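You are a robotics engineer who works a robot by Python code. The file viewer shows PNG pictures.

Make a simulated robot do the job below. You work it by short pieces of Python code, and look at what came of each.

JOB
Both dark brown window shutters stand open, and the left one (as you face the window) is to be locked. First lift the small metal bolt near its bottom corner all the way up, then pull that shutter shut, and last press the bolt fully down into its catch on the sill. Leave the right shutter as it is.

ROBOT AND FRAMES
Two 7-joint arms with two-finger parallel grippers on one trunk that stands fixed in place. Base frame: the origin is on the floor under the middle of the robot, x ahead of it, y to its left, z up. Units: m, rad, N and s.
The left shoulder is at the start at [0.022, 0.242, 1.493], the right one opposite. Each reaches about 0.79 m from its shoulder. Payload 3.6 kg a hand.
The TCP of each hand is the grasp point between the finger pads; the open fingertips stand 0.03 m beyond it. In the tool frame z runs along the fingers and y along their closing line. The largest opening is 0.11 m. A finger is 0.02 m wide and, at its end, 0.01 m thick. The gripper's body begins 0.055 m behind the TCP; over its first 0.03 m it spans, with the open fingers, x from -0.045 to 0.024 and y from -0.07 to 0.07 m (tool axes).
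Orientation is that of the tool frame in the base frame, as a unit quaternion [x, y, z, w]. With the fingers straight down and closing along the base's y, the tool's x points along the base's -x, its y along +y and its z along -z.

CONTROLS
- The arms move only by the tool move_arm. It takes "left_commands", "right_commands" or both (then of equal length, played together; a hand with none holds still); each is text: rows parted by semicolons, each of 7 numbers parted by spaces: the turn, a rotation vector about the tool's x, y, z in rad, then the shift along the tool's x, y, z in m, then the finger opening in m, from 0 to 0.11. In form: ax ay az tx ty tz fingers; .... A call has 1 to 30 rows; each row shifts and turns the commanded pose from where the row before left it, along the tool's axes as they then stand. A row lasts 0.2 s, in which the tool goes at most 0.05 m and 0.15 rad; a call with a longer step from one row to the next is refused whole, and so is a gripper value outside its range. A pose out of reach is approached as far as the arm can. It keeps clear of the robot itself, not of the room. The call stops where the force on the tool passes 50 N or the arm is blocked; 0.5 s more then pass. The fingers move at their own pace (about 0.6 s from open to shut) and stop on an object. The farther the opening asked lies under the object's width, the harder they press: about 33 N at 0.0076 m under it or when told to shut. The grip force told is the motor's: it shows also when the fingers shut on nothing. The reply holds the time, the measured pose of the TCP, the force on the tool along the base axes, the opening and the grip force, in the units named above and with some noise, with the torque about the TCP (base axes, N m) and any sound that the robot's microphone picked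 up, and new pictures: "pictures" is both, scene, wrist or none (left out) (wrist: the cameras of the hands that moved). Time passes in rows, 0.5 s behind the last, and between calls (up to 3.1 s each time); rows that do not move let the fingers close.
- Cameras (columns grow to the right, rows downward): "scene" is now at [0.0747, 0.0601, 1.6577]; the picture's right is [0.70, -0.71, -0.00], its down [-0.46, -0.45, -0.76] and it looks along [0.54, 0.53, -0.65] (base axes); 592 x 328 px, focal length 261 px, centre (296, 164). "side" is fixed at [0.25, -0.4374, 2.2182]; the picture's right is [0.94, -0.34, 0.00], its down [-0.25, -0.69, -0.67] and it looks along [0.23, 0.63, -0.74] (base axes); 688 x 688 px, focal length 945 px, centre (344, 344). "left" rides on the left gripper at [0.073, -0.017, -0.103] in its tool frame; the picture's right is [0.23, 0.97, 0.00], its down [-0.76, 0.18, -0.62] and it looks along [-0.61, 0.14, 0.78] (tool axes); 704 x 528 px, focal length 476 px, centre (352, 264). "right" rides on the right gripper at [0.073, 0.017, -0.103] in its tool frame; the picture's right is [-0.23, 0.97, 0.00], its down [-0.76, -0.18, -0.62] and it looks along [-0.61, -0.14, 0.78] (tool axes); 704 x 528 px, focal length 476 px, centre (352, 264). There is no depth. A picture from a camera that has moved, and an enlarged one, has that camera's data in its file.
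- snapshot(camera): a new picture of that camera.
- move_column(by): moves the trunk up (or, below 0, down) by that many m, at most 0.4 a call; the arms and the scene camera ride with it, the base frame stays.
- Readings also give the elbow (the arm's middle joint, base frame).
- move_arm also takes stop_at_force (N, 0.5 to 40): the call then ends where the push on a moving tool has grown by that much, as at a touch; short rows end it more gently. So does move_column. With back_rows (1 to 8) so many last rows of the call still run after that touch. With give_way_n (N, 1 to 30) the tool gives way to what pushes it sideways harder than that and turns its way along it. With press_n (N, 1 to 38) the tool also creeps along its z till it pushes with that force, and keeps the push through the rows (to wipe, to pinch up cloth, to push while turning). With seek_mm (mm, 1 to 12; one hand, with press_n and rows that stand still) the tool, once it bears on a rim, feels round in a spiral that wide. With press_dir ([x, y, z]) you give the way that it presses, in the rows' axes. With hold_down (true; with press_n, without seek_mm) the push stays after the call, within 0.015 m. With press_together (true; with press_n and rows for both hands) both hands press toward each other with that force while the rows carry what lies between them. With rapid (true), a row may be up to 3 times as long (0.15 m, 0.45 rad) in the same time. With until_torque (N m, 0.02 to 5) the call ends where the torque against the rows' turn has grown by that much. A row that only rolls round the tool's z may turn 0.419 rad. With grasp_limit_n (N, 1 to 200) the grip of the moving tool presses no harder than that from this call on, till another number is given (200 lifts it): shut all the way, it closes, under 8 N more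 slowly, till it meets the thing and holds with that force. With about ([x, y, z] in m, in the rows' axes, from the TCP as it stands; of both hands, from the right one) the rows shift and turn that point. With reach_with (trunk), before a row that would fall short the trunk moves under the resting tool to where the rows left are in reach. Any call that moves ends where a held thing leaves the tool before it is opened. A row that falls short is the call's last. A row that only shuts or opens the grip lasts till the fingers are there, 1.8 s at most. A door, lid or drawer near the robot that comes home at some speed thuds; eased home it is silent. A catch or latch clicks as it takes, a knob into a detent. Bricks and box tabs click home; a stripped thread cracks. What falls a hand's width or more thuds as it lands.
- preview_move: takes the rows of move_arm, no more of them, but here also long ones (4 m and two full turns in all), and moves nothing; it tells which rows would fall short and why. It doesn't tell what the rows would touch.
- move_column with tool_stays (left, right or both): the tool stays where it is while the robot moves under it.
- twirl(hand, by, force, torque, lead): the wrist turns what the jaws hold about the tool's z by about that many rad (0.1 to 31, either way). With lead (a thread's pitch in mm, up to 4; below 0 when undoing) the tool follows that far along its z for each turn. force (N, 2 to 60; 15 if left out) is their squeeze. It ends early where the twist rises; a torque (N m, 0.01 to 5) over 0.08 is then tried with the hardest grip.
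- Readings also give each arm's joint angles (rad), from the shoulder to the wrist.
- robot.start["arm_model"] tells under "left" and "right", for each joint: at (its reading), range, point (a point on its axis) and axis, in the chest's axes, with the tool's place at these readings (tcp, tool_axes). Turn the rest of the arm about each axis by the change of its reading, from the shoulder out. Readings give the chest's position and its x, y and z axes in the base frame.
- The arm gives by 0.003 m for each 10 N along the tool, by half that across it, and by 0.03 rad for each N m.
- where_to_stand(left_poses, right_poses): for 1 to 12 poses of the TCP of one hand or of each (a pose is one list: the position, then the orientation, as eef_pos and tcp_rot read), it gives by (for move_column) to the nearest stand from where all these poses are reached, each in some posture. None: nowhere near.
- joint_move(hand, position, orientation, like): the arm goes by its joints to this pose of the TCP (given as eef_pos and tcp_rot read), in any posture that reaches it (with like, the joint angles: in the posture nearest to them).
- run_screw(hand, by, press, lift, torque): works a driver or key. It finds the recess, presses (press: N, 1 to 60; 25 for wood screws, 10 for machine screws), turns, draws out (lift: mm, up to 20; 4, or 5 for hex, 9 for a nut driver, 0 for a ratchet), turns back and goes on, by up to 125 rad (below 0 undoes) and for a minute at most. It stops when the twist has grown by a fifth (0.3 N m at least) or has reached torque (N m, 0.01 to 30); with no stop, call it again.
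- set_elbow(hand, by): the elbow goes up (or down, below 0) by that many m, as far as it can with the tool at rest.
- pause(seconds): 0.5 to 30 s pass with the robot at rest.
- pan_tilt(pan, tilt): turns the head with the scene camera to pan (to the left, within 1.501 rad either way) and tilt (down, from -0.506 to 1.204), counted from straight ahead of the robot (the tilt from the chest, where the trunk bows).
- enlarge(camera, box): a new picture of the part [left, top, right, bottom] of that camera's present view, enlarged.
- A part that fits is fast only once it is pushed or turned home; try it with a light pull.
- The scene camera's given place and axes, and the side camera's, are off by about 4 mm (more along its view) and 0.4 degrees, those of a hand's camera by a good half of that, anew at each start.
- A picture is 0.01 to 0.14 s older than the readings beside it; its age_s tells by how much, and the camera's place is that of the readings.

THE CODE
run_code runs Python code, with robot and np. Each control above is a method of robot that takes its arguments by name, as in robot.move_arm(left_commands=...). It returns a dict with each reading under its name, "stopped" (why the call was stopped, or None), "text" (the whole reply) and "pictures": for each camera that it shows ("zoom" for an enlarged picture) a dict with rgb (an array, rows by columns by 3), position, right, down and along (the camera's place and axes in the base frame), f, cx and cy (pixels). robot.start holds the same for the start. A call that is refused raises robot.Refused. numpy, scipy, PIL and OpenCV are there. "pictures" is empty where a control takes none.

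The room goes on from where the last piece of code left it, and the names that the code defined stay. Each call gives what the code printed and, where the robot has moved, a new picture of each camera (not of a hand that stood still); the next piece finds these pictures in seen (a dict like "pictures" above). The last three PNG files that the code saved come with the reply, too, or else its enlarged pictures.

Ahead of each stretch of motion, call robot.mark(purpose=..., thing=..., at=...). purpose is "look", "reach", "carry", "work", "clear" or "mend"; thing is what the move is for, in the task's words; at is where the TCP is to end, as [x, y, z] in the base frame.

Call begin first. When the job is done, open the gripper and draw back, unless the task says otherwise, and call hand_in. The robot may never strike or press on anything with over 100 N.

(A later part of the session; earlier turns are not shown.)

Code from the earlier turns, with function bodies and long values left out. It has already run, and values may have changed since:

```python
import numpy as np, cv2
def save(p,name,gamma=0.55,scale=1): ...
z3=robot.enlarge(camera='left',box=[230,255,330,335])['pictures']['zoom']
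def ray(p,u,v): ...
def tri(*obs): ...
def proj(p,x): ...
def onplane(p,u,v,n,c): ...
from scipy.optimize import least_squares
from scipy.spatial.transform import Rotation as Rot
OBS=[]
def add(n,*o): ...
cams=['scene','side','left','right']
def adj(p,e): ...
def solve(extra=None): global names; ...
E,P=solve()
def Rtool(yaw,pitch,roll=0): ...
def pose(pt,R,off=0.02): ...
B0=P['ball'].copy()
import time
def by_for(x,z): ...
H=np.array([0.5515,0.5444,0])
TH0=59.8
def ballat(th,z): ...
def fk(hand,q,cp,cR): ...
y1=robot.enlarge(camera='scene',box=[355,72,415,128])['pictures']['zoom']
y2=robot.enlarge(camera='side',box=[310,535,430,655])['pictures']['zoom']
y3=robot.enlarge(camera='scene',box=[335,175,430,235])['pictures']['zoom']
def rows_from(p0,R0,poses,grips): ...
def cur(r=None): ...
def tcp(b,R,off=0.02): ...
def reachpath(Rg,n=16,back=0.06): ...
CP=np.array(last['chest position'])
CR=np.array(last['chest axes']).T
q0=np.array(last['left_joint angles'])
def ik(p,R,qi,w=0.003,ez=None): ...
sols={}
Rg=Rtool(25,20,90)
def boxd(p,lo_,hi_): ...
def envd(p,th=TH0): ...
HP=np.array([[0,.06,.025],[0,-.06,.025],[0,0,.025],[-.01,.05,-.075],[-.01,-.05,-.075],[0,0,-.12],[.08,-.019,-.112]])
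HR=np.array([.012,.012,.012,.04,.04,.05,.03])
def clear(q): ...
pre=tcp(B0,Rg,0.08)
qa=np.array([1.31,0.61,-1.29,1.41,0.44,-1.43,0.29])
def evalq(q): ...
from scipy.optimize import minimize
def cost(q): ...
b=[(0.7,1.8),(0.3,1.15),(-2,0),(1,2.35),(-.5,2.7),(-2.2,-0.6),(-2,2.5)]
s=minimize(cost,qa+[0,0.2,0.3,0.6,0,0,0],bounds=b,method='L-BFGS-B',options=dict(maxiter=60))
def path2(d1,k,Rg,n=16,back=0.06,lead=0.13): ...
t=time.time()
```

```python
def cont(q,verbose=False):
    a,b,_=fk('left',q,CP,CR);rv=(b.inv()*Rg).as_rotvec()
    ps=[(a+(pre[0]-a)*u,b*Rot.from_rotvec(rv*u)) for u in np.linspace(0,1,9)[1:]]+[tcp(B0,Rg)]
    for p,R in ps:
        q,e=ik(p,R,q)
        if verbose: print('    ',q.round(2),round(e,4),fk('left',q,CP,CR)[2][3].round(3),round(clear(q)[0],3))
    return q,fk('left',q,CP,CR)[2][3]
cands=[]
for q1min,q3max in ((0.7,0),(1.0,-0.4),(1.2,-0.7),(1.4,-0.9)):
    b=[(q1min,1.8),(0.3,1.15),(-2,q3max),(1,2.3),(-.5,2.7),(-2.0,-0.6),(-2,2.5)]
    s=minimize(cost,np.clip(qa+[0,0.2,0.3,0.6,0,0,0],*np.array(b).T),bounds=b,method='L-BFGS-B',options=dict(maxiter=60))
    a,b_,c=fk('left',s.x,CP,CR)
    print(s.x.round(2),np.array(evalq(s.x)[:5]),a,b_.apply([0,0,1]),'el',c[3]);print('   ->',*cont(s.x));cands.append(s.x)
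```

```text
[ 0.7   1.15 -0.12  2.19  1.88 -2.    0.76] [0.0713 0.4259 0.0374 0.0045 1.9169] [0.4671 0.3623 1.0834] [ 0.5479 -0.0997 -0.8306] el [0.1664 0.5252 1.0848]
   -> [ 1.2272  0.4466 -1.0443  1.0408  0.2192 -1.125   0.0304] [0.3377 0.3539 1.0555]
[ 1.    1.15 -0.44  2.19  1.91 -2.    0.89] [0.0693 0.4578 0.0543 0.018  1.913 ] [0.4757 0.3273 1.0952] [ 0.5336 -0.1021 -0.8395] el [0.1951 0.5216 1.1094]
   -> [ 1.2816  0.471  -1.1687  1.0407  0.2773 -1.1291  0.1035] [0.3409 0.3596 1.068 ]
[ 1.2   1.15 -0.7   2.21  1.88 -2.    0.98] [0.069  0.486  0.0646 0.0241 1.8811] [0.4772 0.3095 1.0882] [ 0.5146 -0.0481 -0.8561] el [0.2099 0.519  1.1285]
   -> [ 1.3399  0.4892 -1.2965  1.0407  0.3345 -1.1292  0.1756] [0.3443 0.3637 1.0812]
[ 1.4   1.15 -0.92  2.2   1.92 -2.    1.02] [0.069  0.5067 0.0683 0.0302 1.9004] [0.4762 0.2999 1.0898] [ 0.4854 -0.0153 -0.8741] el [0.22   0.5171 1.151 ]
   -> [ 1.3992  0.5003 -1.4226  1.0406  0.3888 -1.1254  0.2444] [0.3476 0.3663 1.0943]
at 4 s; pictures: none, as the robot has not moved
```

```python
qi=(cands[0]+cands[1])/2
a,b_,c=fk('left',qi,CP,CR);print(qi,evalq(qi)[:5])
robot.mark(purpose='reach',thing='bolt of the left shutter',at=pose(B0,Rg)[:3])
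last=robot.joint_move(hand='left',position=[float(v) for v in a],orientation=[float(v) for v in b_.as_quat()],like=[float(v) for v in qi]);print(last['text'])
def path3(Rg,n=12,back=0.05,lead=0.09):
    p0,R0=cur();pg=tcp(B0,Rg)[0];z=Rg.apply([0,0,1]);p3=pg-back*z
    p2=p3-lead*z;p1=p0+(p2-p0)*.45;rv=(R0.inv()*Rg).as_rotvec();out=[]
    for i in range(1,n+1):
        s=i/n;p=(1-s)**3*p0+3*(1-s)**2*s*p1+3*(1-s)*s*s*p2+s**3*p3
        out.append((p,R0*Rot.from_rotvec(rv*min(1,s*1.04))))
    return out
ps=path3(Rg)
full=ps+[tcp(B0,Rg),tcp(B0+[0,0,.033],Rg)]+[tcp(ballat(th,1.005),Rtool(25-(TH0-th),20,90)) for th in np.linspace(TH0,0,9)[1:]]+[tcp(ballat(0,0.9726),Rtool(25-TH0,20,90)),tcp(ballat(0,0.9726),Rtool(25-TH0,20,90),0.08)]
print(robot.preview_move(left_commands=rows_from(*cur(),full,0.04))['text'])
q=np.array(last['left_joint angles'])
for p,R in ps:
    q,e=ik(p,R,q);print(p,q.round(2),round(clear(q)[0],3))
print((cur()[1].inv()*Rg).magnitude())
```

```text
[ 0.85    1.15   -0.2809  2.1912  1.8935 -2.      0.8251] (np.float64(0.07019869320768829), np.float64(0.44033548683645884), np.float64(0.047286816316211705), np.float64(0.011099545366056063), 1.914779263870379)
time: 6.8
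left_eef_pos: [0.4731, 0.3436, 1.0886]
left_tcp_rot: [0.261, 0.921, 0.023, 0.288]
left_force: [0.7, -0.3, -0.6]
left_torque: [0.0, 0.02, -0.01]
left_grip_width: 0.1097
left_gripper_force: 0.1
left_joint angles: [0.904, 1.211, -0.37, 2.194, 1.873, -1.902, 0.801]
left_elbow: [0.1768, 0.5299, 1.1127]
right_eef_pos: [0.3471, -0.0227, 1.1695]
right_tcp_rot: [0.0, 1.0, 0.0, -0.001]
right_force: [-0.3, -0.2, -1.1]
right_torque: [0.01, 0.01, 0.0]
right_grip_width: 0.1098
right_gripper_force: 0.0
right_joint angles: [2.262, 0.325, -1.531, 1.923, -1.642, 1.936, -2.155]
right_elbow: [0.3364, -0.3123, 1.341]
trunk travel left (down, up): [-0.296, 0.467]
chest position: [0.0544, 0.0005, 1.1838]
chest axes: [[0.9886, -0.0001, -0.1504], [0.0, 1.0, -0.0002], [0.1504, 0.0002, 0.9886]]
head pan, tilt: [0.775, 0.707]
every row is in reach
[0.4932 0.3346 1.0816] [ 0.96  1.11 -0.45  2.17  1.76 -1.98  0.8 ] 0.092
[0.5139 0.3257 1.0743] [ 1.    1.02 -0.51  2.14  1.65 -2.03  0.78] 0.08
[0.535  0.317  1.0669] [ 1.02  0.94 -0.57  2.1   1.52 -2.07  0.73] 0.068
[0.5565 0.3088 1.0593] [ 1.03  0.87 -0.63  2.05  1.38 -2.07  0.67] 0.057
[0.5782 0.3016 1.0516] [ 1.05  0.81 -0.68  2.    1.24 -2.03  0.59] 0.048
[0.6    0.2955 1.0438] [ 1.07  0.75 -0.74  1.93  1.09 -1.97  0.51] 0.05
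[0.6217 0.2909 1.0359] [ 1.09  0.71 -0.81  1.85  0.95 -1.9   0.43] 0.062
[0.6433 0.2881 1.028 ] [ 1.11  0.68 -0.88  1.77  0.81 -1.8   0.35] 0.054
[0.6645 0.2874 1.02  ] [ 1.14  0.65 -0.95  1.68  0.68 -1.7   0.29] 0.047
[0.6854 0.2891 1.0121] [ 1.17  0.62 -1.02  1.58  0.56 -1.6   0.24] 0.046
[0.7056 0.2934 1.0043] [ 1.19  0.59 -1.08  1.47  0.44 -1.49  0.2 ] 0.053
[0.7252 0.3008 0.9965] [ 1.22  0.57 -1.13  1.35  0.36 -1.38  0.17] 0.042
1.1053839925117845
at 7 s; pictures: scene, left, side
```

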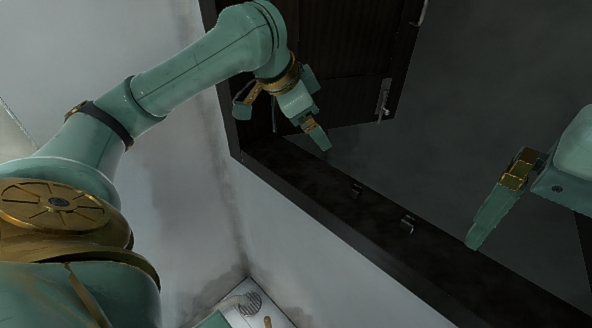

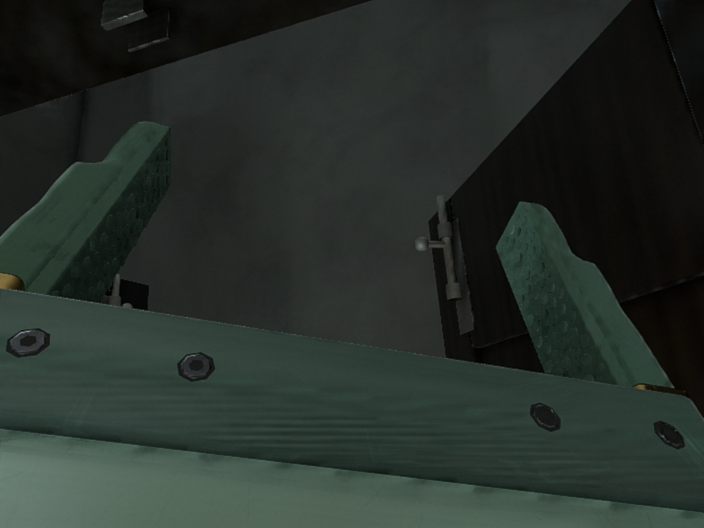

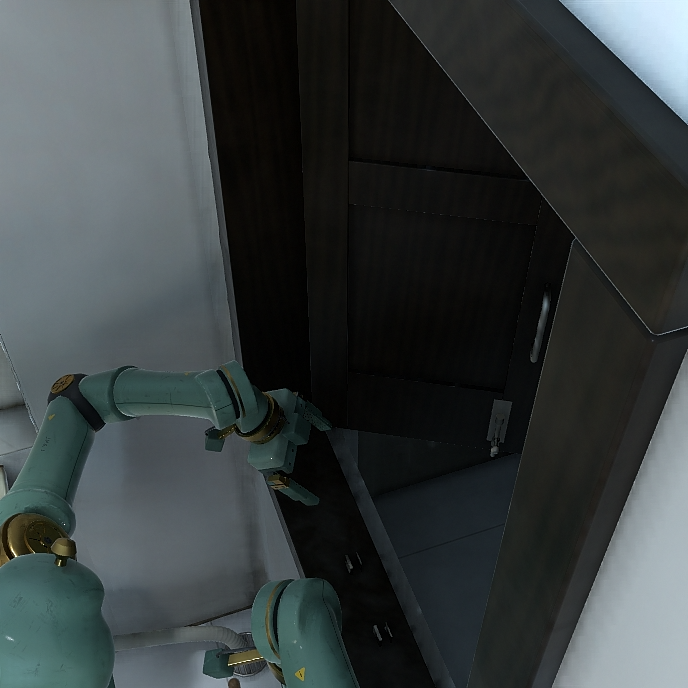

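```python
w1=robot.enlarge(camera='left',box=[350,185,550,345])['pictures']['zoom']; save(w1,'w1.png',0.5)
for n in ('ball','rodtop','rodtip','pBL','pTL','corner'): print(n,proj(adj(w1,E['left']),P[n]))
last=robot.move_arm(left_commands=rows_from(*cur(),ps,list(np.linspace(0.10,0.036,8))+[0.036]*4));print(last['text'])
w2=robot.snapshot(camera='left')['pictures']['left']; save(w2,'w2.png',0.55,1.5)
for n in ('ball','rodtop','rodtip','pBL','pTL','corner'): print(n,1.5*proj(adj(w2,E['left']),P[n]))
print(ps[-1][0],Rg.as_quat())
```

```text
ball [271.164 169.162]
rodtop [382.1883 350.605 ]
rodtip [332.7515  13.5357]
pBL [389.176   81.6565]
pTL [447.4411 448.7092]
corner [290.3602  98.2865]
time: 9.7
left_eef_pos: [0.7218, 0.3, 0.9978]
left_tcp_rot: [0.443, 0.69, 0.483, 0.308]
left_force: [-0.1, 0.0, 0.2]
left_torque: [0.01, 0.01, 0.02]
left_grip_width: 0.0358
left_gripper_force: 0.1
left_joint angles: [1.185, 0.562, -1.068, 1.379, 0.34, -1.395, 0.136]
left_elbow: [0.3211, 0.3887, 1.0517]
right_eef_pos: [0.3474, -0.0228, 1.1694]
right_tcp_rot: [0.0, 1.0, 0.0, -0.001]
right_force: [0.2, -0.2, 0.0]
right_torque: [0.01, -0.02, -0.05]
right_grip_width: 0.1098
right_gripper_force: 0.0
right_joint angles: [2.264, 0.325, -1.531, 1.923, -1.642, 1.937, -2.155]
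right_elbow: [0.3364, -0.3123, 1.341]
left joints allow a turn about the tool's z of: [3.84, -4.363]
trunk travel left (down, up): [-0.296, 0.467]
chest position: [0.0546, 0.0003, 1.1836]
chest axes: [[0.9886, 0.0, -0.1507], [0.0, 1.0, -0.0001], [0.1507, 0.0001, 0.9886]]
head pan, tilt: [0.775, 0.707]
ball [523.1271 207.5084]
rodtop [755.5174 198.4797]
rodtip [395.189  71.032]
pBL [496.6142  44.6515]
pTL [906.949  183.3916]
corner [440.6592 174.0679]
[0.7252 0.3008 0.9965] [0.4401 0.6909 0.4837 0.3082]
at 10 s; pictures: scene, left, side, w1.png, w2.png
```

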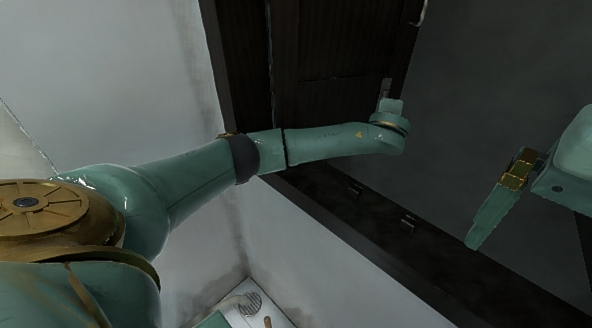

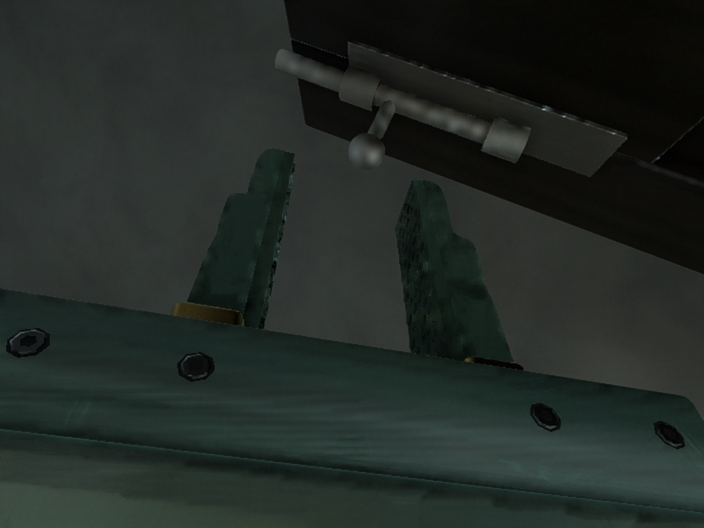

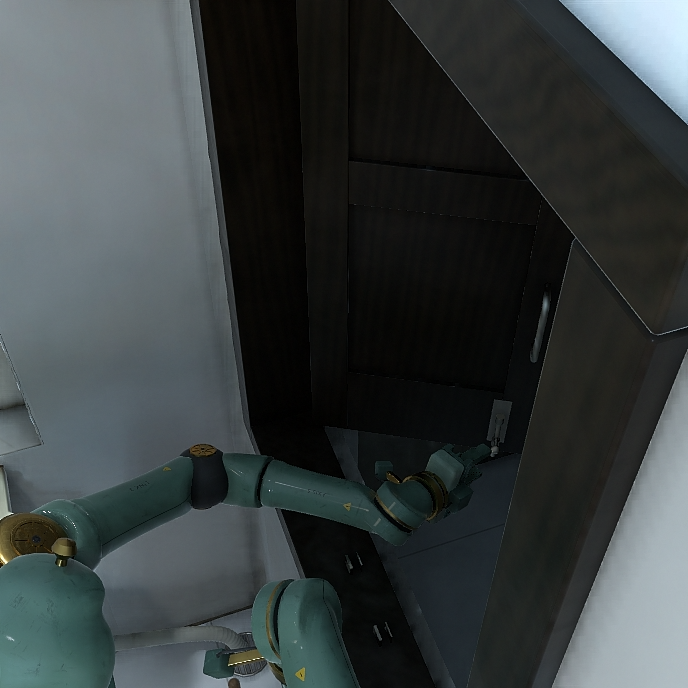

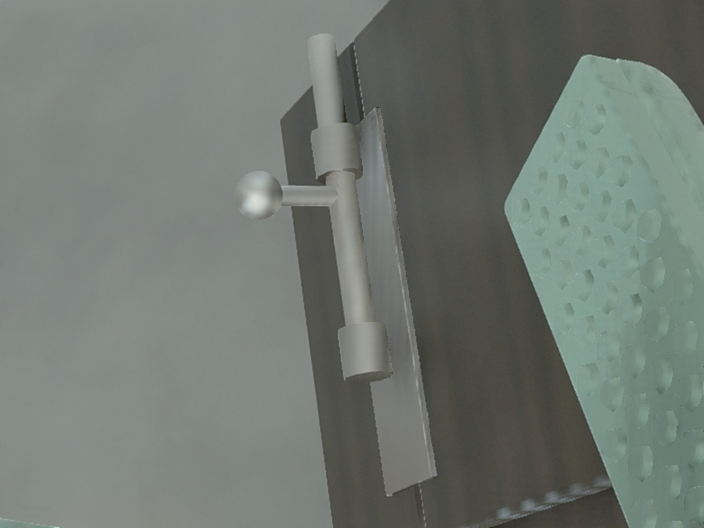

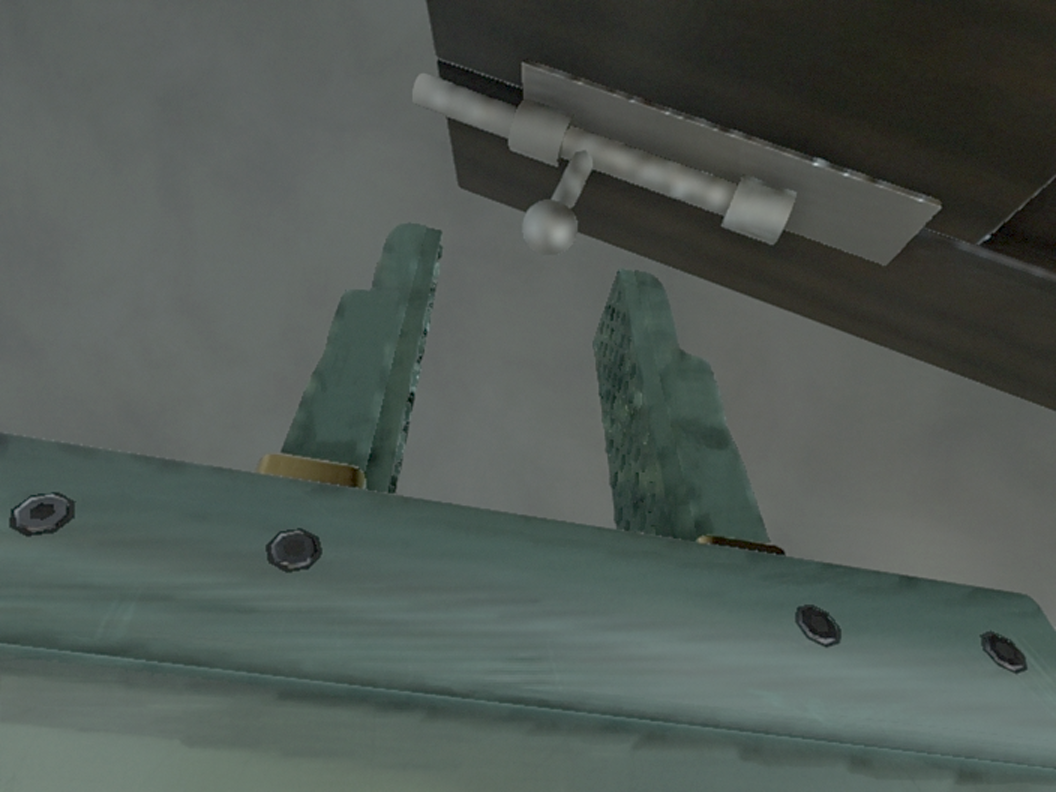

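```python
w3=robot.enlarge(camera='left',box=[240,20,540,245])['pictures']['zoom']; save(w3,'w3.png',0.5,1.5)
w4=robot.enlarge(camera='side',box=[405,390,525,510])['pictures']['zoom']; save(w4,'w4.png',0.5,1.5)
p,R=cur()
for sy in (-1,1):
    for sx in (-1,1):
        X=p+R.apply([sx*.01,sy*.0179,.03]);print(sx,sy,1.5*proj(w3,X),1.5*proj(adj(w3,E['left']),X),1.5*proj(adj(w4,E['side']),X))
print(1.5*proj(adj(w4,E['side']),B0))
print(tri((w1,259,195),(w2,550/1.5,227/1.5)),tri((w1,259,195),(w2,550/1.5,227/1.5),(z3,271,260)))
ob={'ball':(550,227),'pBL':(523,64),'pTL':(941,207),'pTR':(886,266),'corner':(459,186),'rodtop':(785,218)}
def pnp(cam,ob,rot=True):
    def res(x):
        Q=Rot.from_rotvec(x[3:]);return np.r_[np.concatenate([1.5*proj(cam,Q.apply(P[n]-B0)+B0+x[:3])-ob[n] for n in ob])/1.5,x[3:]/0.01]
    s=least_squares(res,np.zeros(6),x_scale=.01);return s.x,s.fun.round(1)
x,f=pnp(w2,ob);print(x,f,R.inv().apply(B0+x[:3]-p))
```

```text
-1 -1 [176.5442 660.581 ] [167.5727 666.0422] [653.0441 696.689 ]
1 -1 [210.9497 464.2455] [201.1948 470.6134] [570.0032 633.0557]
-1 1 [549.4512 733.0485] [539.9655 738.1358] [716.3203 551.7835]
1 1 [613.3488 549.3561] [602.9825 555.286 ] [631.8118 488.2645]
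[776.3272 514.1682]
(array([0.7755, 0.3248, 0.9828]), [np.float64(0.9), np.float64(0.9)]) (array([0.7761, 0.3257, 0.9827]), [np.float64(1.7), np.float64(0.6), np.float64(1.9)])
[-0.0016 -0.0033  0.0081  0.0038  0.0004  0.0039] [-0.2  0.5  0.3 -1.   0.2 -0.3 -0.6 -0.6  0.3  0.7  0.1  0.9  0.4  0.
  0.4] [-0.0027  0.0068  0.0682]
at 10 s; pictures: w3.png, w4.png
```

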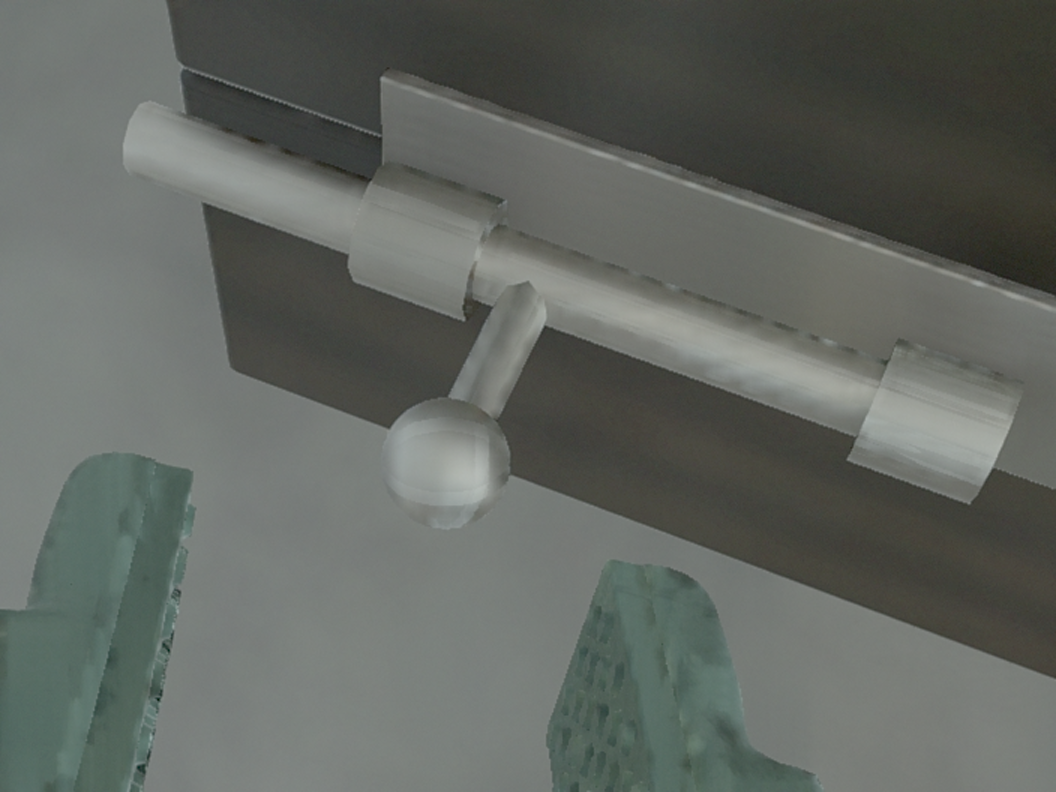

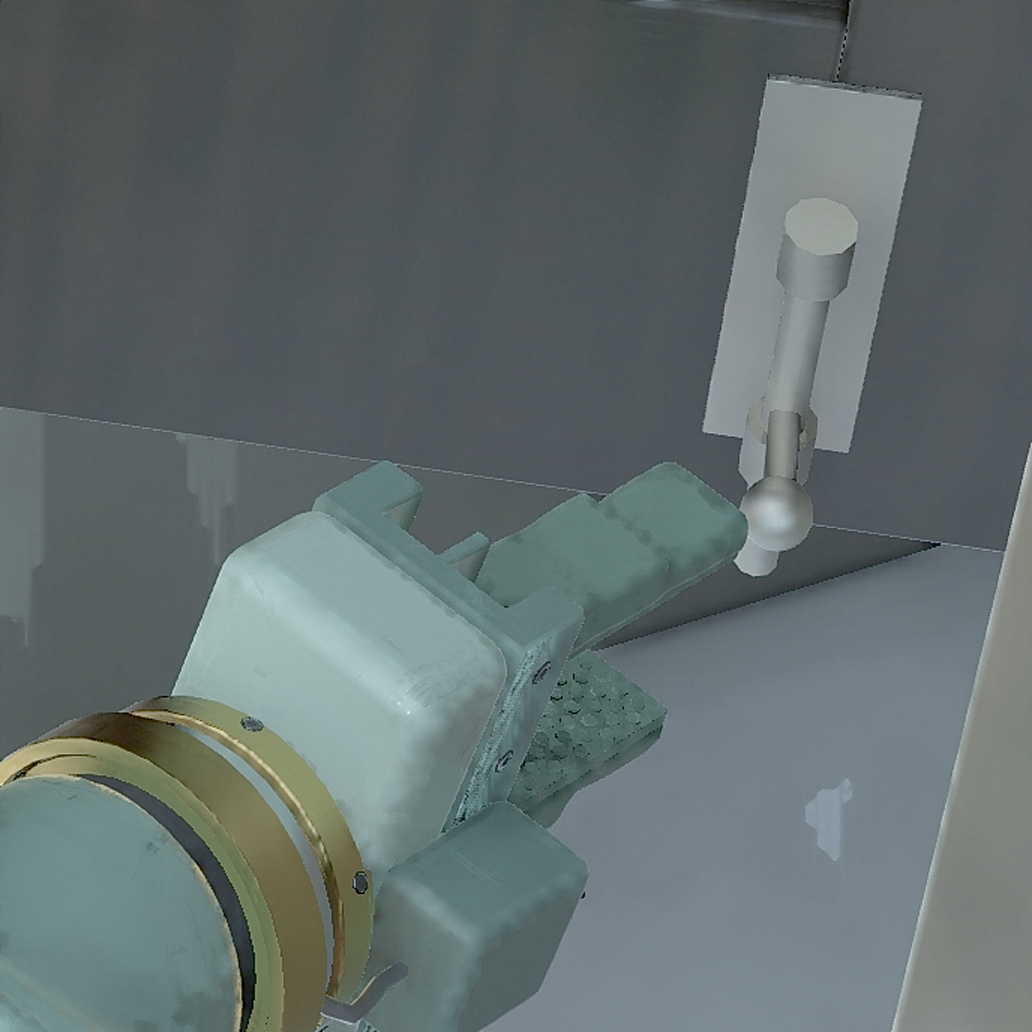

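```python
print('rel',tri((w3,(447+9)/1.5,(462-7)/1.5),(adj(w4,E['side']),(776-15)/1.5,(514-12)/1.5)))
add('ball',('left',w1,259,195),('left',w3,447/1.5,462/1.5),('scene',y1,615/2,474/2))
add('pBL',('left',w1,376,108),('left',w3,381/1.5,77/1.5),('scene',y1,476/2,496/2))
add('pTL',('left',w1,433,476),('left',w2,941/1.5,208/1.5),('scene',y1,567/2,79/2))
add('pTR',('left',w1,386,495),('left',w2,886/1.5,266/1.5),('scene',y1,677/2,68/2))
add('corner',('left',w1,280,121),('left',w3,231/1.5,368/1.5),('scene',y1,698/2,546/2))
add('rodtop',('left',w1,368,376),('scene',y1,608/2,214/2))
add('cLn+',('side',y2,208,116),('scene',y3,226/2,136/2))
add('cLn-',('side',y2,238,192),('scene',y3,329/2,198/2))
add('cLf+',('side',y2,266,97),('scene',y3,276/2,94/2))
add('cLf-',('side',y2,297,172),('scene',y3,377/2,154/2))
add('cRn+',('side',y2,372,519),('scene',y3,803/2,487/2))
add('cRn-',('side',y2,406,604),('scene',y3,934/2,568/2))
FT=[('side',w4,667/1.5,707/1.5,p+R.apply([-.01,-.0179,.03])),('left',w3,193/1.5,471/1.5,p+R.apply([.01,-.0185,.03])),('left',w3,607/1.5,559/1.5,p+R.apply([.01,.0185,.03])),('left',w3,547/1.5,735/1.5,p+R.apply([-.01,.0185,.03]))]
def solve2():
    names=list(dict.fromkeys(o[0] for o in OBS))
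    X0=np.concatenate([E[c] for c in cams]+[P[n] for n in names])
    def un(x): return {c:x[6*i:6*i+6] for i,c in enumerate(cams)},{n:x[24+3*i:27+3*i] for i,n in enumerate(names)}
    def res(x):
        E,P=un(x);r=[]
        for c in cams:
            k=1 if c in('scene','side') else .55
            r+=list(E[c][:3]/(k*np.array([.003,.003,.006])))+list(E[c][3:]/(k*.006))
        for n,c,p,u,v in OBS: r+=list((proj(adj(p,E[c]),P[n])-[u,v])/p['f']/max(0.001,1.0/p['f']))
        for c,p,u,v,X in FT: r+=list((proj(adj(p,E[c]),X)-[u,v])/p['f']*np.linalg.norm(X-p['position'])/0.001)
        s=.0007
        r+=list((P['rodtop']-P['rodtip'])[:2]/s)+list((P['Rtop']-P['Rtip'])[:2]/s)+list((P['hT']-P['hB'])[:2]/s)+list((P['pBL']-P['pTL'])[:2]/s)
        for a,b in [('ball','Rball'),('rodtop','Rtop'),('pBL','Rp'),('corner','shc'),('corner','seam'),('cLn+','cRn-'),('jo','ji')]: r.append((P[a][2]-P[b][2])/s)
        return np.array(r)
    s=least_squares(res,X0,x_scale=0.003,loss='soft_l1',max_nfev=40);print('cost',s.cost)
    return un(s.x)
E2,P2=solve2()
for c in E2: print(c,E2[c])
for n in P2: print(n,P2[n])
d=P2['corner']-P2['shc'];print(np.linalg.norm(d),np.degrees(np.arctan2(d[0],-d[1])))
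print(R.inv().apply(P2['ball']-p), 'dia',129/1.5/w3['f']*np.linalg.norm(P2['ball']-w3['position'])*.965)
```

```text
rel (array([0.7794, 0.3264, 0.9821]), [np.float64(0.2), np.float64(0.2)])
cost 23.959806411913323
scene [-0.0006  0.0018 -0.0033 -0.0013  0.0011  0.0007]
side [-0.001  -0.0001  0.006  -0.0003 -0.004   0.0016]
left [ 0.0018  0.0017 -0.0069  0.004  -0.0015 -0.0004]
right [ 0.0003  0.0003 -0.0052 -0.0012  0.0017  0.0004]
ball [0.7743 0.3267 0.9839]
rodtop [0.7874 0.3491 1.0373]
rodtip [0.7874 0.3494 0.9332]
pBL [0.779  0.3623 0.9618]
pTL [0.7789 0.362  1.0684]
pTR [0.8025 0.348  1.0682]
corner [0.8427 0.329  0.934 ]
cLn+ [0.4934 0.2479 0.9497]
cLn- [0.4935 0.2243 0.9497]
cLf+ [0.5099 0.248  0.9491]
cLf- [0.5098 0.2243 0.9495]
cRn+ [0.4931 0.128  0.9501]
cRn- [0.4932 0.1044 0.9498]
hT [0.8186 0.3435 1.3201]
hB [0.8186 0.3434 1.1991]
hBb [0.8022 0.3149 1.2039]
shc [0.5288 0.5116 0.934 ]
seam [0.5804 0.4825 0.9339]
jo [0.5424 0.5459 0.9274]
ji [0.4289 0.5454 0.9274]
ji2 [0.4275 0.5467 0.8714]
ji3 [0.4272 0.6079 0.8706]
knuckle [0.5465 0.5426 1.0392]
Rball [ 0.8286 -0.0555  0.9839]
Rtop [ 0.834  -0.081   1.0373]
Rtip [ 0.834  -0.0811  0.9338]
Rp [ 0.8222 -0.0908  0.9618]
0.3630950831926032 59.801488031962705
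[0.0023 0.0072 0.0601] dia 0.013329126712021105
at 10 s; pictures: none, as the robot has not moved
```

```python
ca,cb,_=fk('left',qi,CP,CR)
m0,mR=np.array([0.4731,0.3436,1.0886]),Rot.from_quat([0.261,0.921,0.023,0.288])
print('if from commanded',ca+cb.apply(mR.inv().apply(ps[-1][0]-m0)),(cb*mR.inv()*Rg).as_quat())
B1=np.array([0.778,0.3263,0.9826])
Rg=Rtool(25,18,90);OFF=np.array([0.0015,0,0.0215])
pg=B1-Rg.apply(OFF);p,R=cur();rv=(R.inv()*Rg).as_rotvec()
d=R.inv().apply(pg-p);print(d)
pp=[(p+R.apply(d*[a,a,b]),R*Rot.from_rotvec(rv*a)) for a,b in((.45,.3),(.8,.58),(1,.8),(1,.93),(1,1))]
robot.mark(purpose='reach',thing='bolt of the left shutter',at=[float(v) for v in pg])
last=robot.move_arm(left_commands=rows_from(p,R,pp,0.028));print(last['text'][:420]);print(pg,Rg.as_quat())
v1=robot.enlarge(camera='left',box=[200,20,600,320])['pictures']['zoom']; save(v1,'v1.png',0.5,1.5)
v2=robot.enlarge(camera='side',box=[425,390,545,510])['pictures']['zoom']; save(v2,'v2.png',0.5,1.5)
```

```text
if from commanded [0.724  0.3004 0.9966] [0.4419 0.6899 0.4842 0.3072]
[-0.0012  0.0063  0.042 ]
time: 11.6
left_eef_pos: [0.7633, 0.3174, 0.9879]
left_tcp_rot: [0.435, 0.681, 0.499, 0.314]
left_force: [0.0, -0.1, 0.1]
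left_torque: [0.02, 0.04, -0.01]
left_grip_width: 0.0279
left_gripper_force: 0.2
left_joint angles: [1.246, 0.48, -1.114, 1.107, 0.222, -1.178, 0.11]
left_elbow: [0.339, 0.3626, 1.0584]
right_eef_pos: [0.3474, -0.0229, 1.1694]
right_tcp_rot: [0.0, 1.0, 0.0, -0.001]
right_force: [0.0, 0.0, -1.0]
ri
[0.7601 0.3163 0.9892] [0.4347 0.6823 0.4957 0.3158]
at 12 s; pictures: scene, left, side, v1.png, v2.png
```

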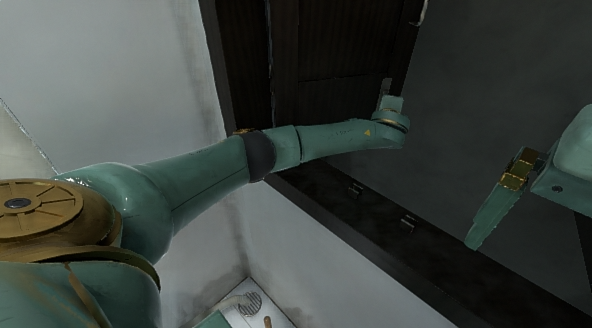

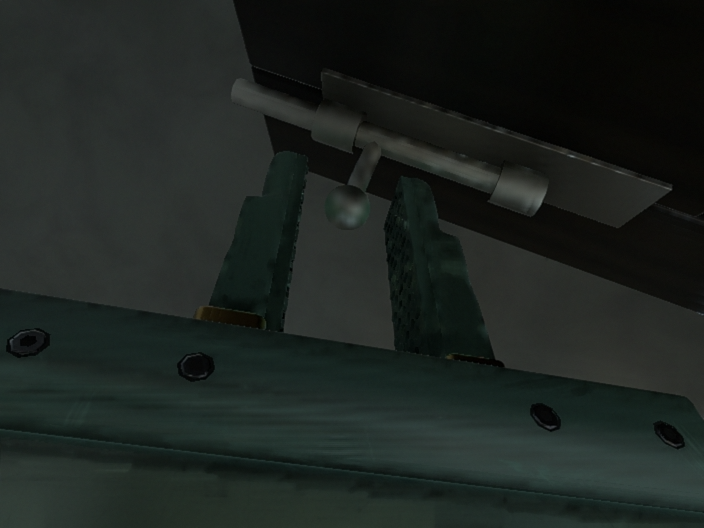

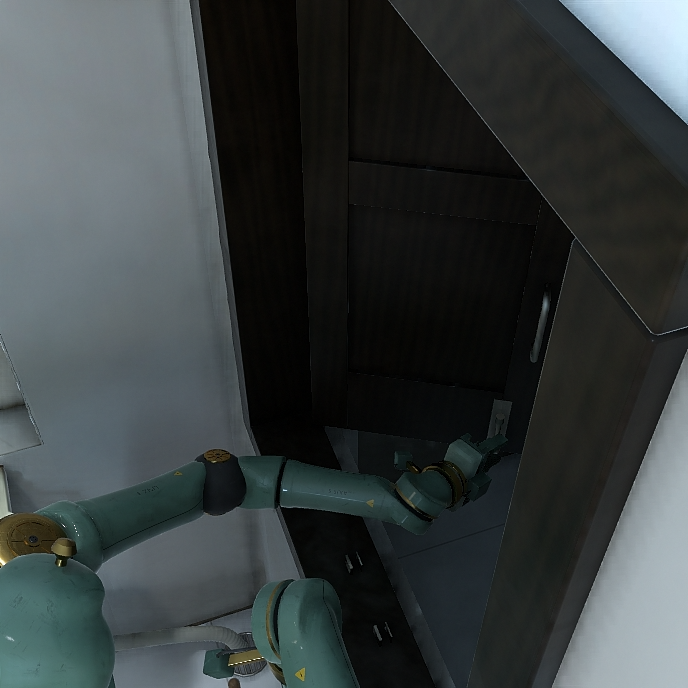

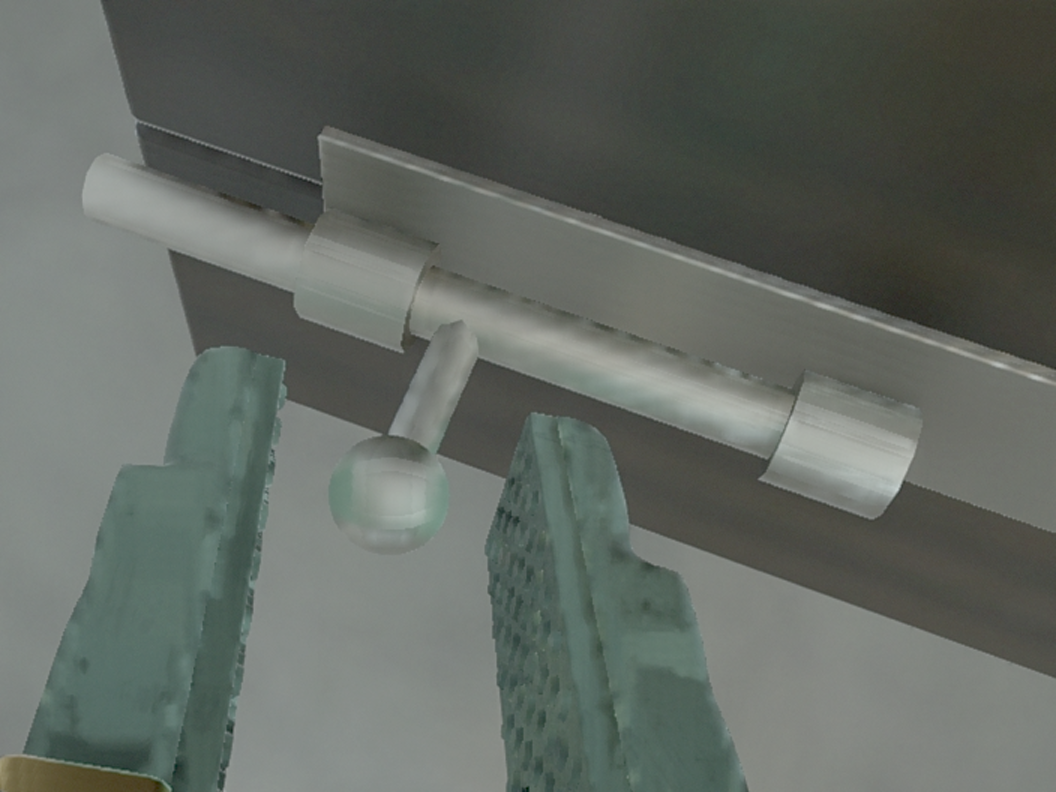

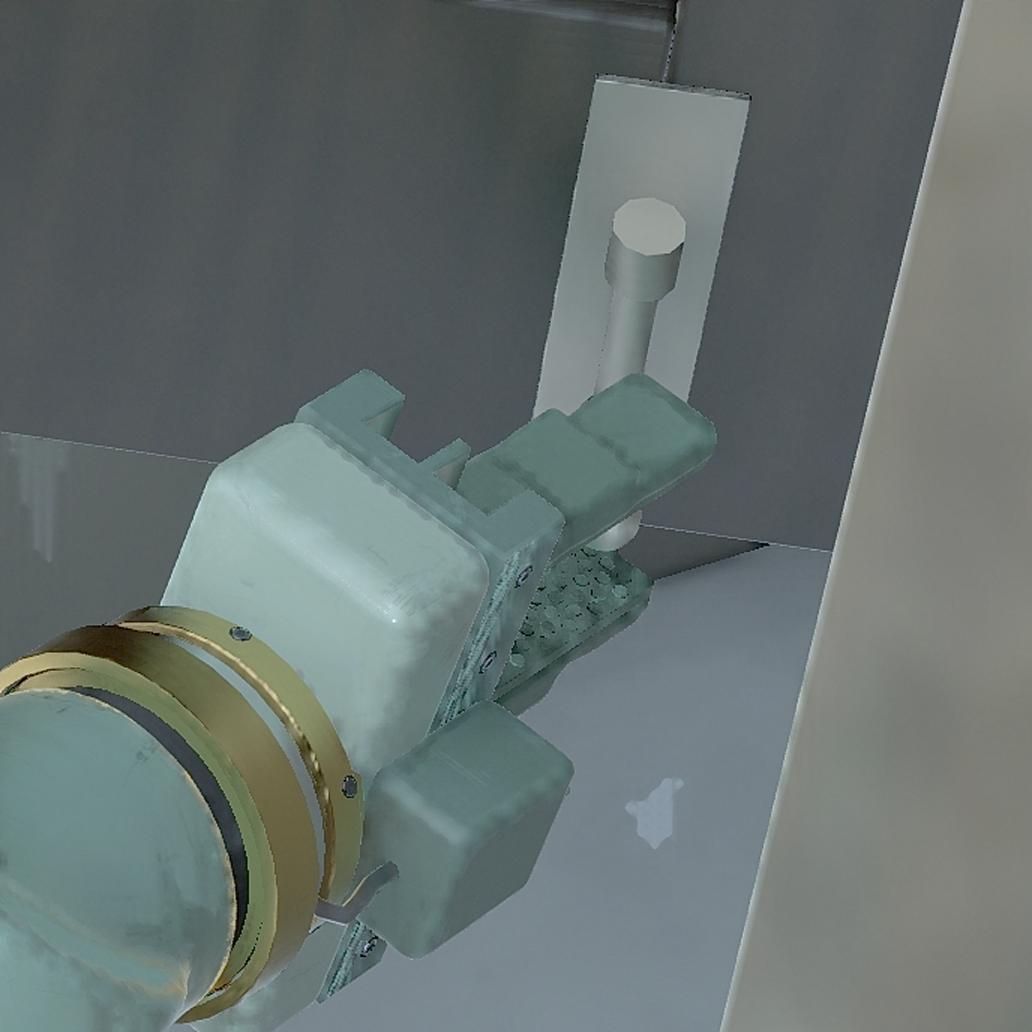

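```python
p,R=cur()
def off(cam,X,uv): return 1.5*proj(cam,p+R.apply(X))-uv
o1=np.array([off(v1,[.01,-.0145,.03],(285,362)),off(v1,[.01,.0145,.03],(531,413)),off(v1,[-.01,.0145,.03],(486,545))]);o2=off(v2,[-.01,-.0145,.03],(653,591));print(o1,o2)
X,e=tri((v1,*((np.array([389,494])+o1.mean(0))/1.5)),(v2,*((np.array([604,514])+o2)/1.5)));print(X,e,R.inv().apply(X-p))
X2,e=tri((adj(v1,E2['left']),389/1.5,494/1.5),(adj(v2,E2['side']),604/1.5,514/1.5));print(X2,e,R.inv().apply(X2-p))
X3,e=tri((adj(v1,E['left']),389/1.5,494/1.5),(adj(w3,E['left']),447/1.5,462/1.5));print(X3,e,R.inv().apply(X3-p))
```

```text
[[13.6326 -6.5054]
 [11.5664 -5.1123]
 [ 9.8188  1.3178]] [-17.4782  -7.8259]
[0.7812 0.3269 0.9815] [np.float64(0.6), np.float64(0.6)] [0.001  0.0001 0.0212]
[0.7752 0.3267 0.9827] [np.float64(0.3), np.float64(0.3)] [ 0.0033 -0.0005  0.0156]
[0.7841 0.3262 0.9807] [np.float64(0.6), np.float64(0.6)] [-0.0009  0.0001  0.0237]
at 12 s; pictures: none, as the robot has not moved
```

```python
def brief(r):
    print('\n'.join(l for l in r['text'].split('\n') if not l.startswith(('right','chest','head','trunk'))));print('stopped:',r['stopped'])
OFF=np.array([0.001,0,0.0205])
robot.mark(purpose='reach',thing='bolt of the left shutter',at=[float(v) for v in cur()[0]])
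last=robot.move_arm(left_commands='0 0 0 0 0 0 0');brief(last)
pdown,Rdown=cur()
if 0.009<last['left_grip_width']<0.016:
    p,R=cur()
    robot.mark(purpose='work',thing='lift the bolt all the way up',at=[float(v) for v in p+[0,0,0.032]])
    hs=np.cumsum([.003,.004,.004,.004,.004,.003]+[.002]*10)
    last=robot.move_arm(left_commands=rows_from(p,R,[(p+[0,0,h],R) for h in hs],0.0),stop_at_force=14);brief(last)
    print('lift',cur()[0]-pdown)
v3=robot.enlarge(camera='left',box=[140,0,600,345])['pictures']['zoom']; save(v3,'v3.png',0.5,1.5)
v4=robot.enlarge(camera='side',box=[425,390,545,510])['pictures']['zoom']; save(v4,'v4.png',0.5,1.5)
```

```text
time: 12.3
left_eef_pos: [0.7632, 0.3179, 0.9877]
left_tcp_rot: [0.435, 0.681, 0.499, 0.314]
left_force: [0.9, 1.1, -0.1]
left_mean force: [0.3, -0.16, 0.39]
left_torque: [-0.01, -0.03, -0.05]
left_grip_width: 0.0127
left_gripper_force: 33.0
left_joint angles: [1.246, 0.482, -1.114, 1.107, 0.222, -1.176, 0.11]
left_elbow: [0.3381, 0.3626, 1.0602]
left joints allow a turn about the tool's z of: [3.84, -4.363]
stopped: None
time: 15.7
left_eef_pos: [0.7621, 0.3178, 1.0152]
left_tcp_rot: [0.435, 0.684, 0.497, 0.309]
left_force: [-1.2, 1.9, -4.2]
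left_torque: [0.06, 0.02, 0.0]
left_grip_width: 0.0128
left_gripper_force: 33.3
left_joint angles: [1.29, 0.499, -1.11, 1.152, 0.304, -1.237, 0.072]
left_elbow: [0.338, 0.3686, 1.0733]
left joints allow a turn about the tool's z of: [3.84, -4.363]
stopped in row 14 (left hand): the force on the tool changed by as much as was asked; the commanded pose now lies on the row's line, as far along as the tool got
stopped: stopped in row 14 (left hand): the force on the tool changed by as much as was asked; the commanded pose now lies on the row's line, as far along as the tool got
lift [-0.0011 -0.0001  0.0275]
at 16 s; pictures: scene, left, side, v3.png, v4.png
```

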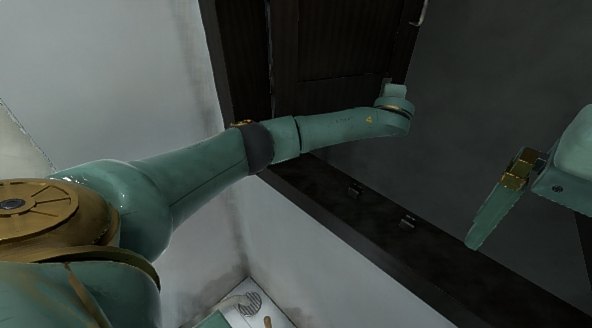

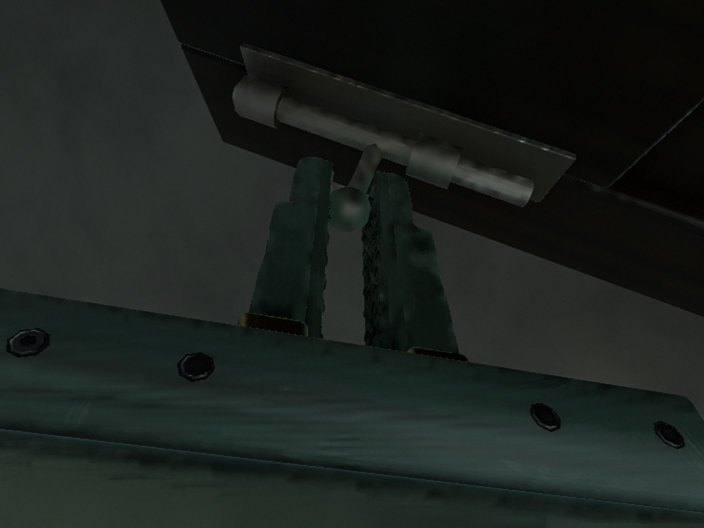

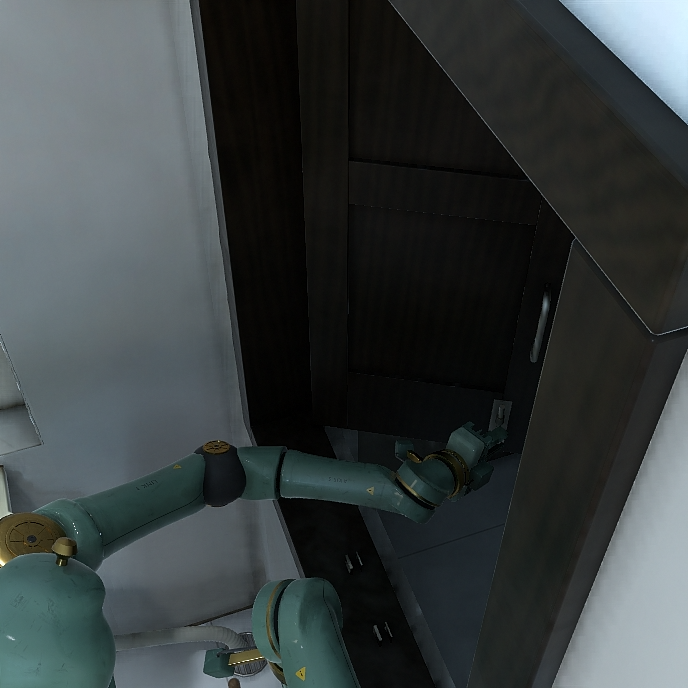

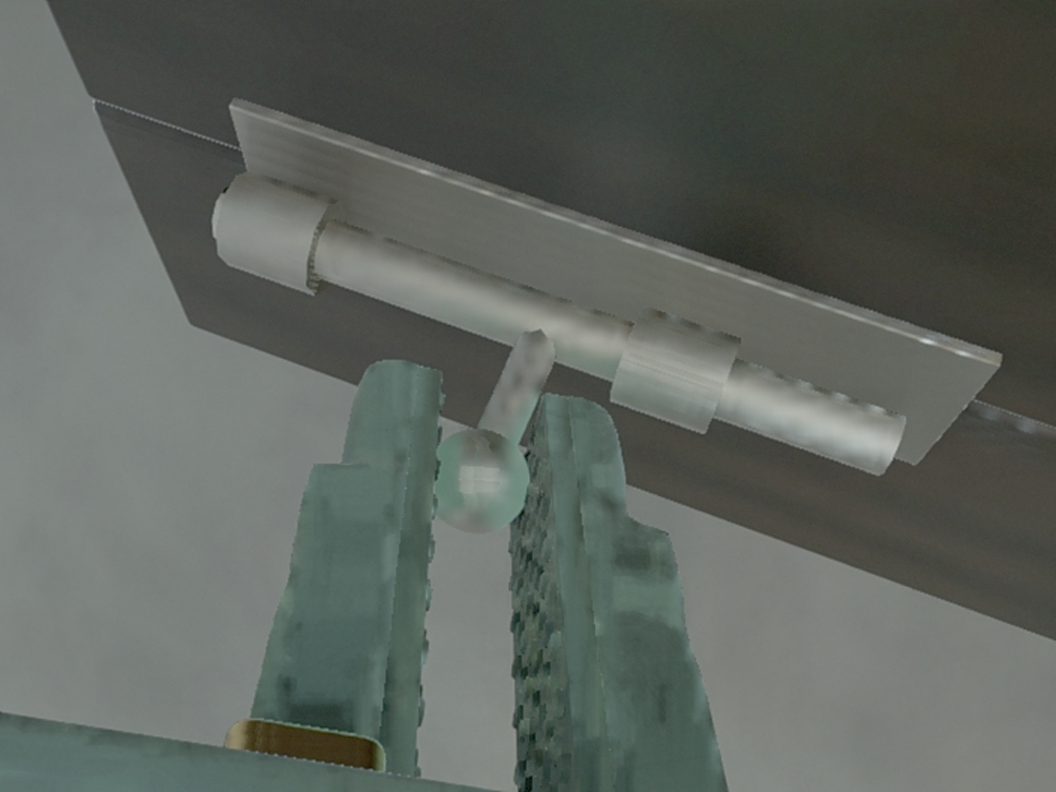

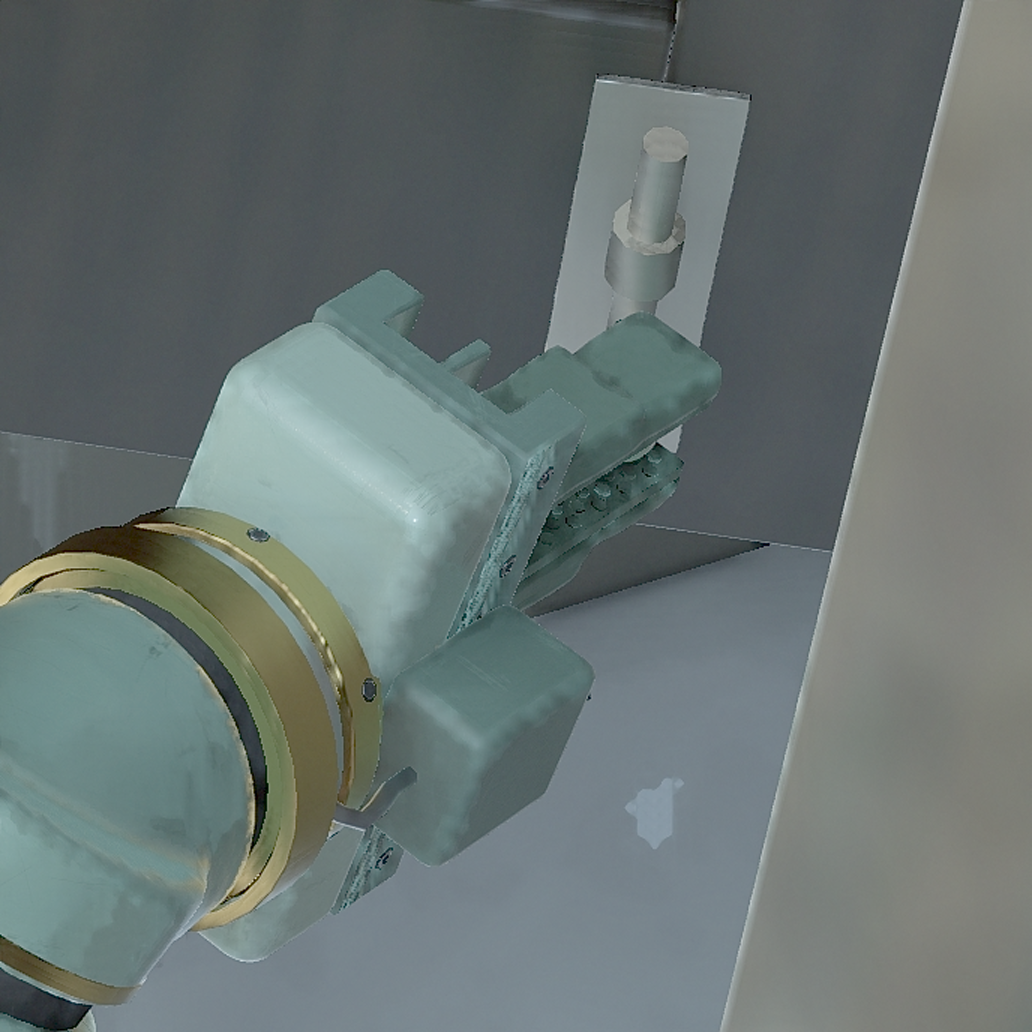

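```python
Rc=Rot.from_quat([0.4345,0.6815,0.4982,0.3143]);pc=cur()[0]+[0.0005,0,0]
H=np.array([0.549,0.5432,0])
def arc(d,p=None,R=None):
    p=pc if p is None else p;R=Rc if R is None else R
    Q=Rot.from_euler('z',-d,degrees=True);return (Q.apply(p-H)+H,Q*R)
robot.mark(purpose='work',thing='pull the left shutter shut',at=[float(v) for v in arc(TH0)[0]])
ds=np.cumsum([.6,1.3,2,2.6]+[3]*8+[2.3,1.2]);print(ds[-1])
print(robot.preview_move(left_commands=rows_from(pc,Rc,[arc(d) for d in np.linspace(3,62,20)],0.0))['text'])
last=robot.move_arm(left_commands=rows_from(pc,Rc,[arc(d) for d in ds],0.0));brief(last);print(arc(ds[-1])[0],arc(ds[-1])[1].as_quat())
v5=robot.enlarge(camera='left',box=[140,0,600,345])['pictures']['zoom']; save(v5,'v5.png',0.5,1.5)
```

```text
34.0
every row is in reach
time: 18.9
left_eef_pos: [0.6005, 0.2374, 1.0153]
left_tcp_rot: [0.618, 0.526, 0.383, 0.442]
left_force: [0.4, 2.0, -17.5]
left_torque: [0.15, 0.05, 0.09]
left_grip_width: 0.0128
left_gripper_force: 32.9
left_joint angles: [1.087, 0.988, -1.15, 2.049, 0.375, -1.04, -0.056]
left_elbow: [0.2364, 0.4863, 1.0757]
left joints allow a turn about the tool's z of: [3.84, -4.538]
stopped: None
[0.6    0.2369 1.0152] [0.6147 0.5246 0.3845 0.4462]
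at 19 s; pictures: scene, left, side, v5.png
```

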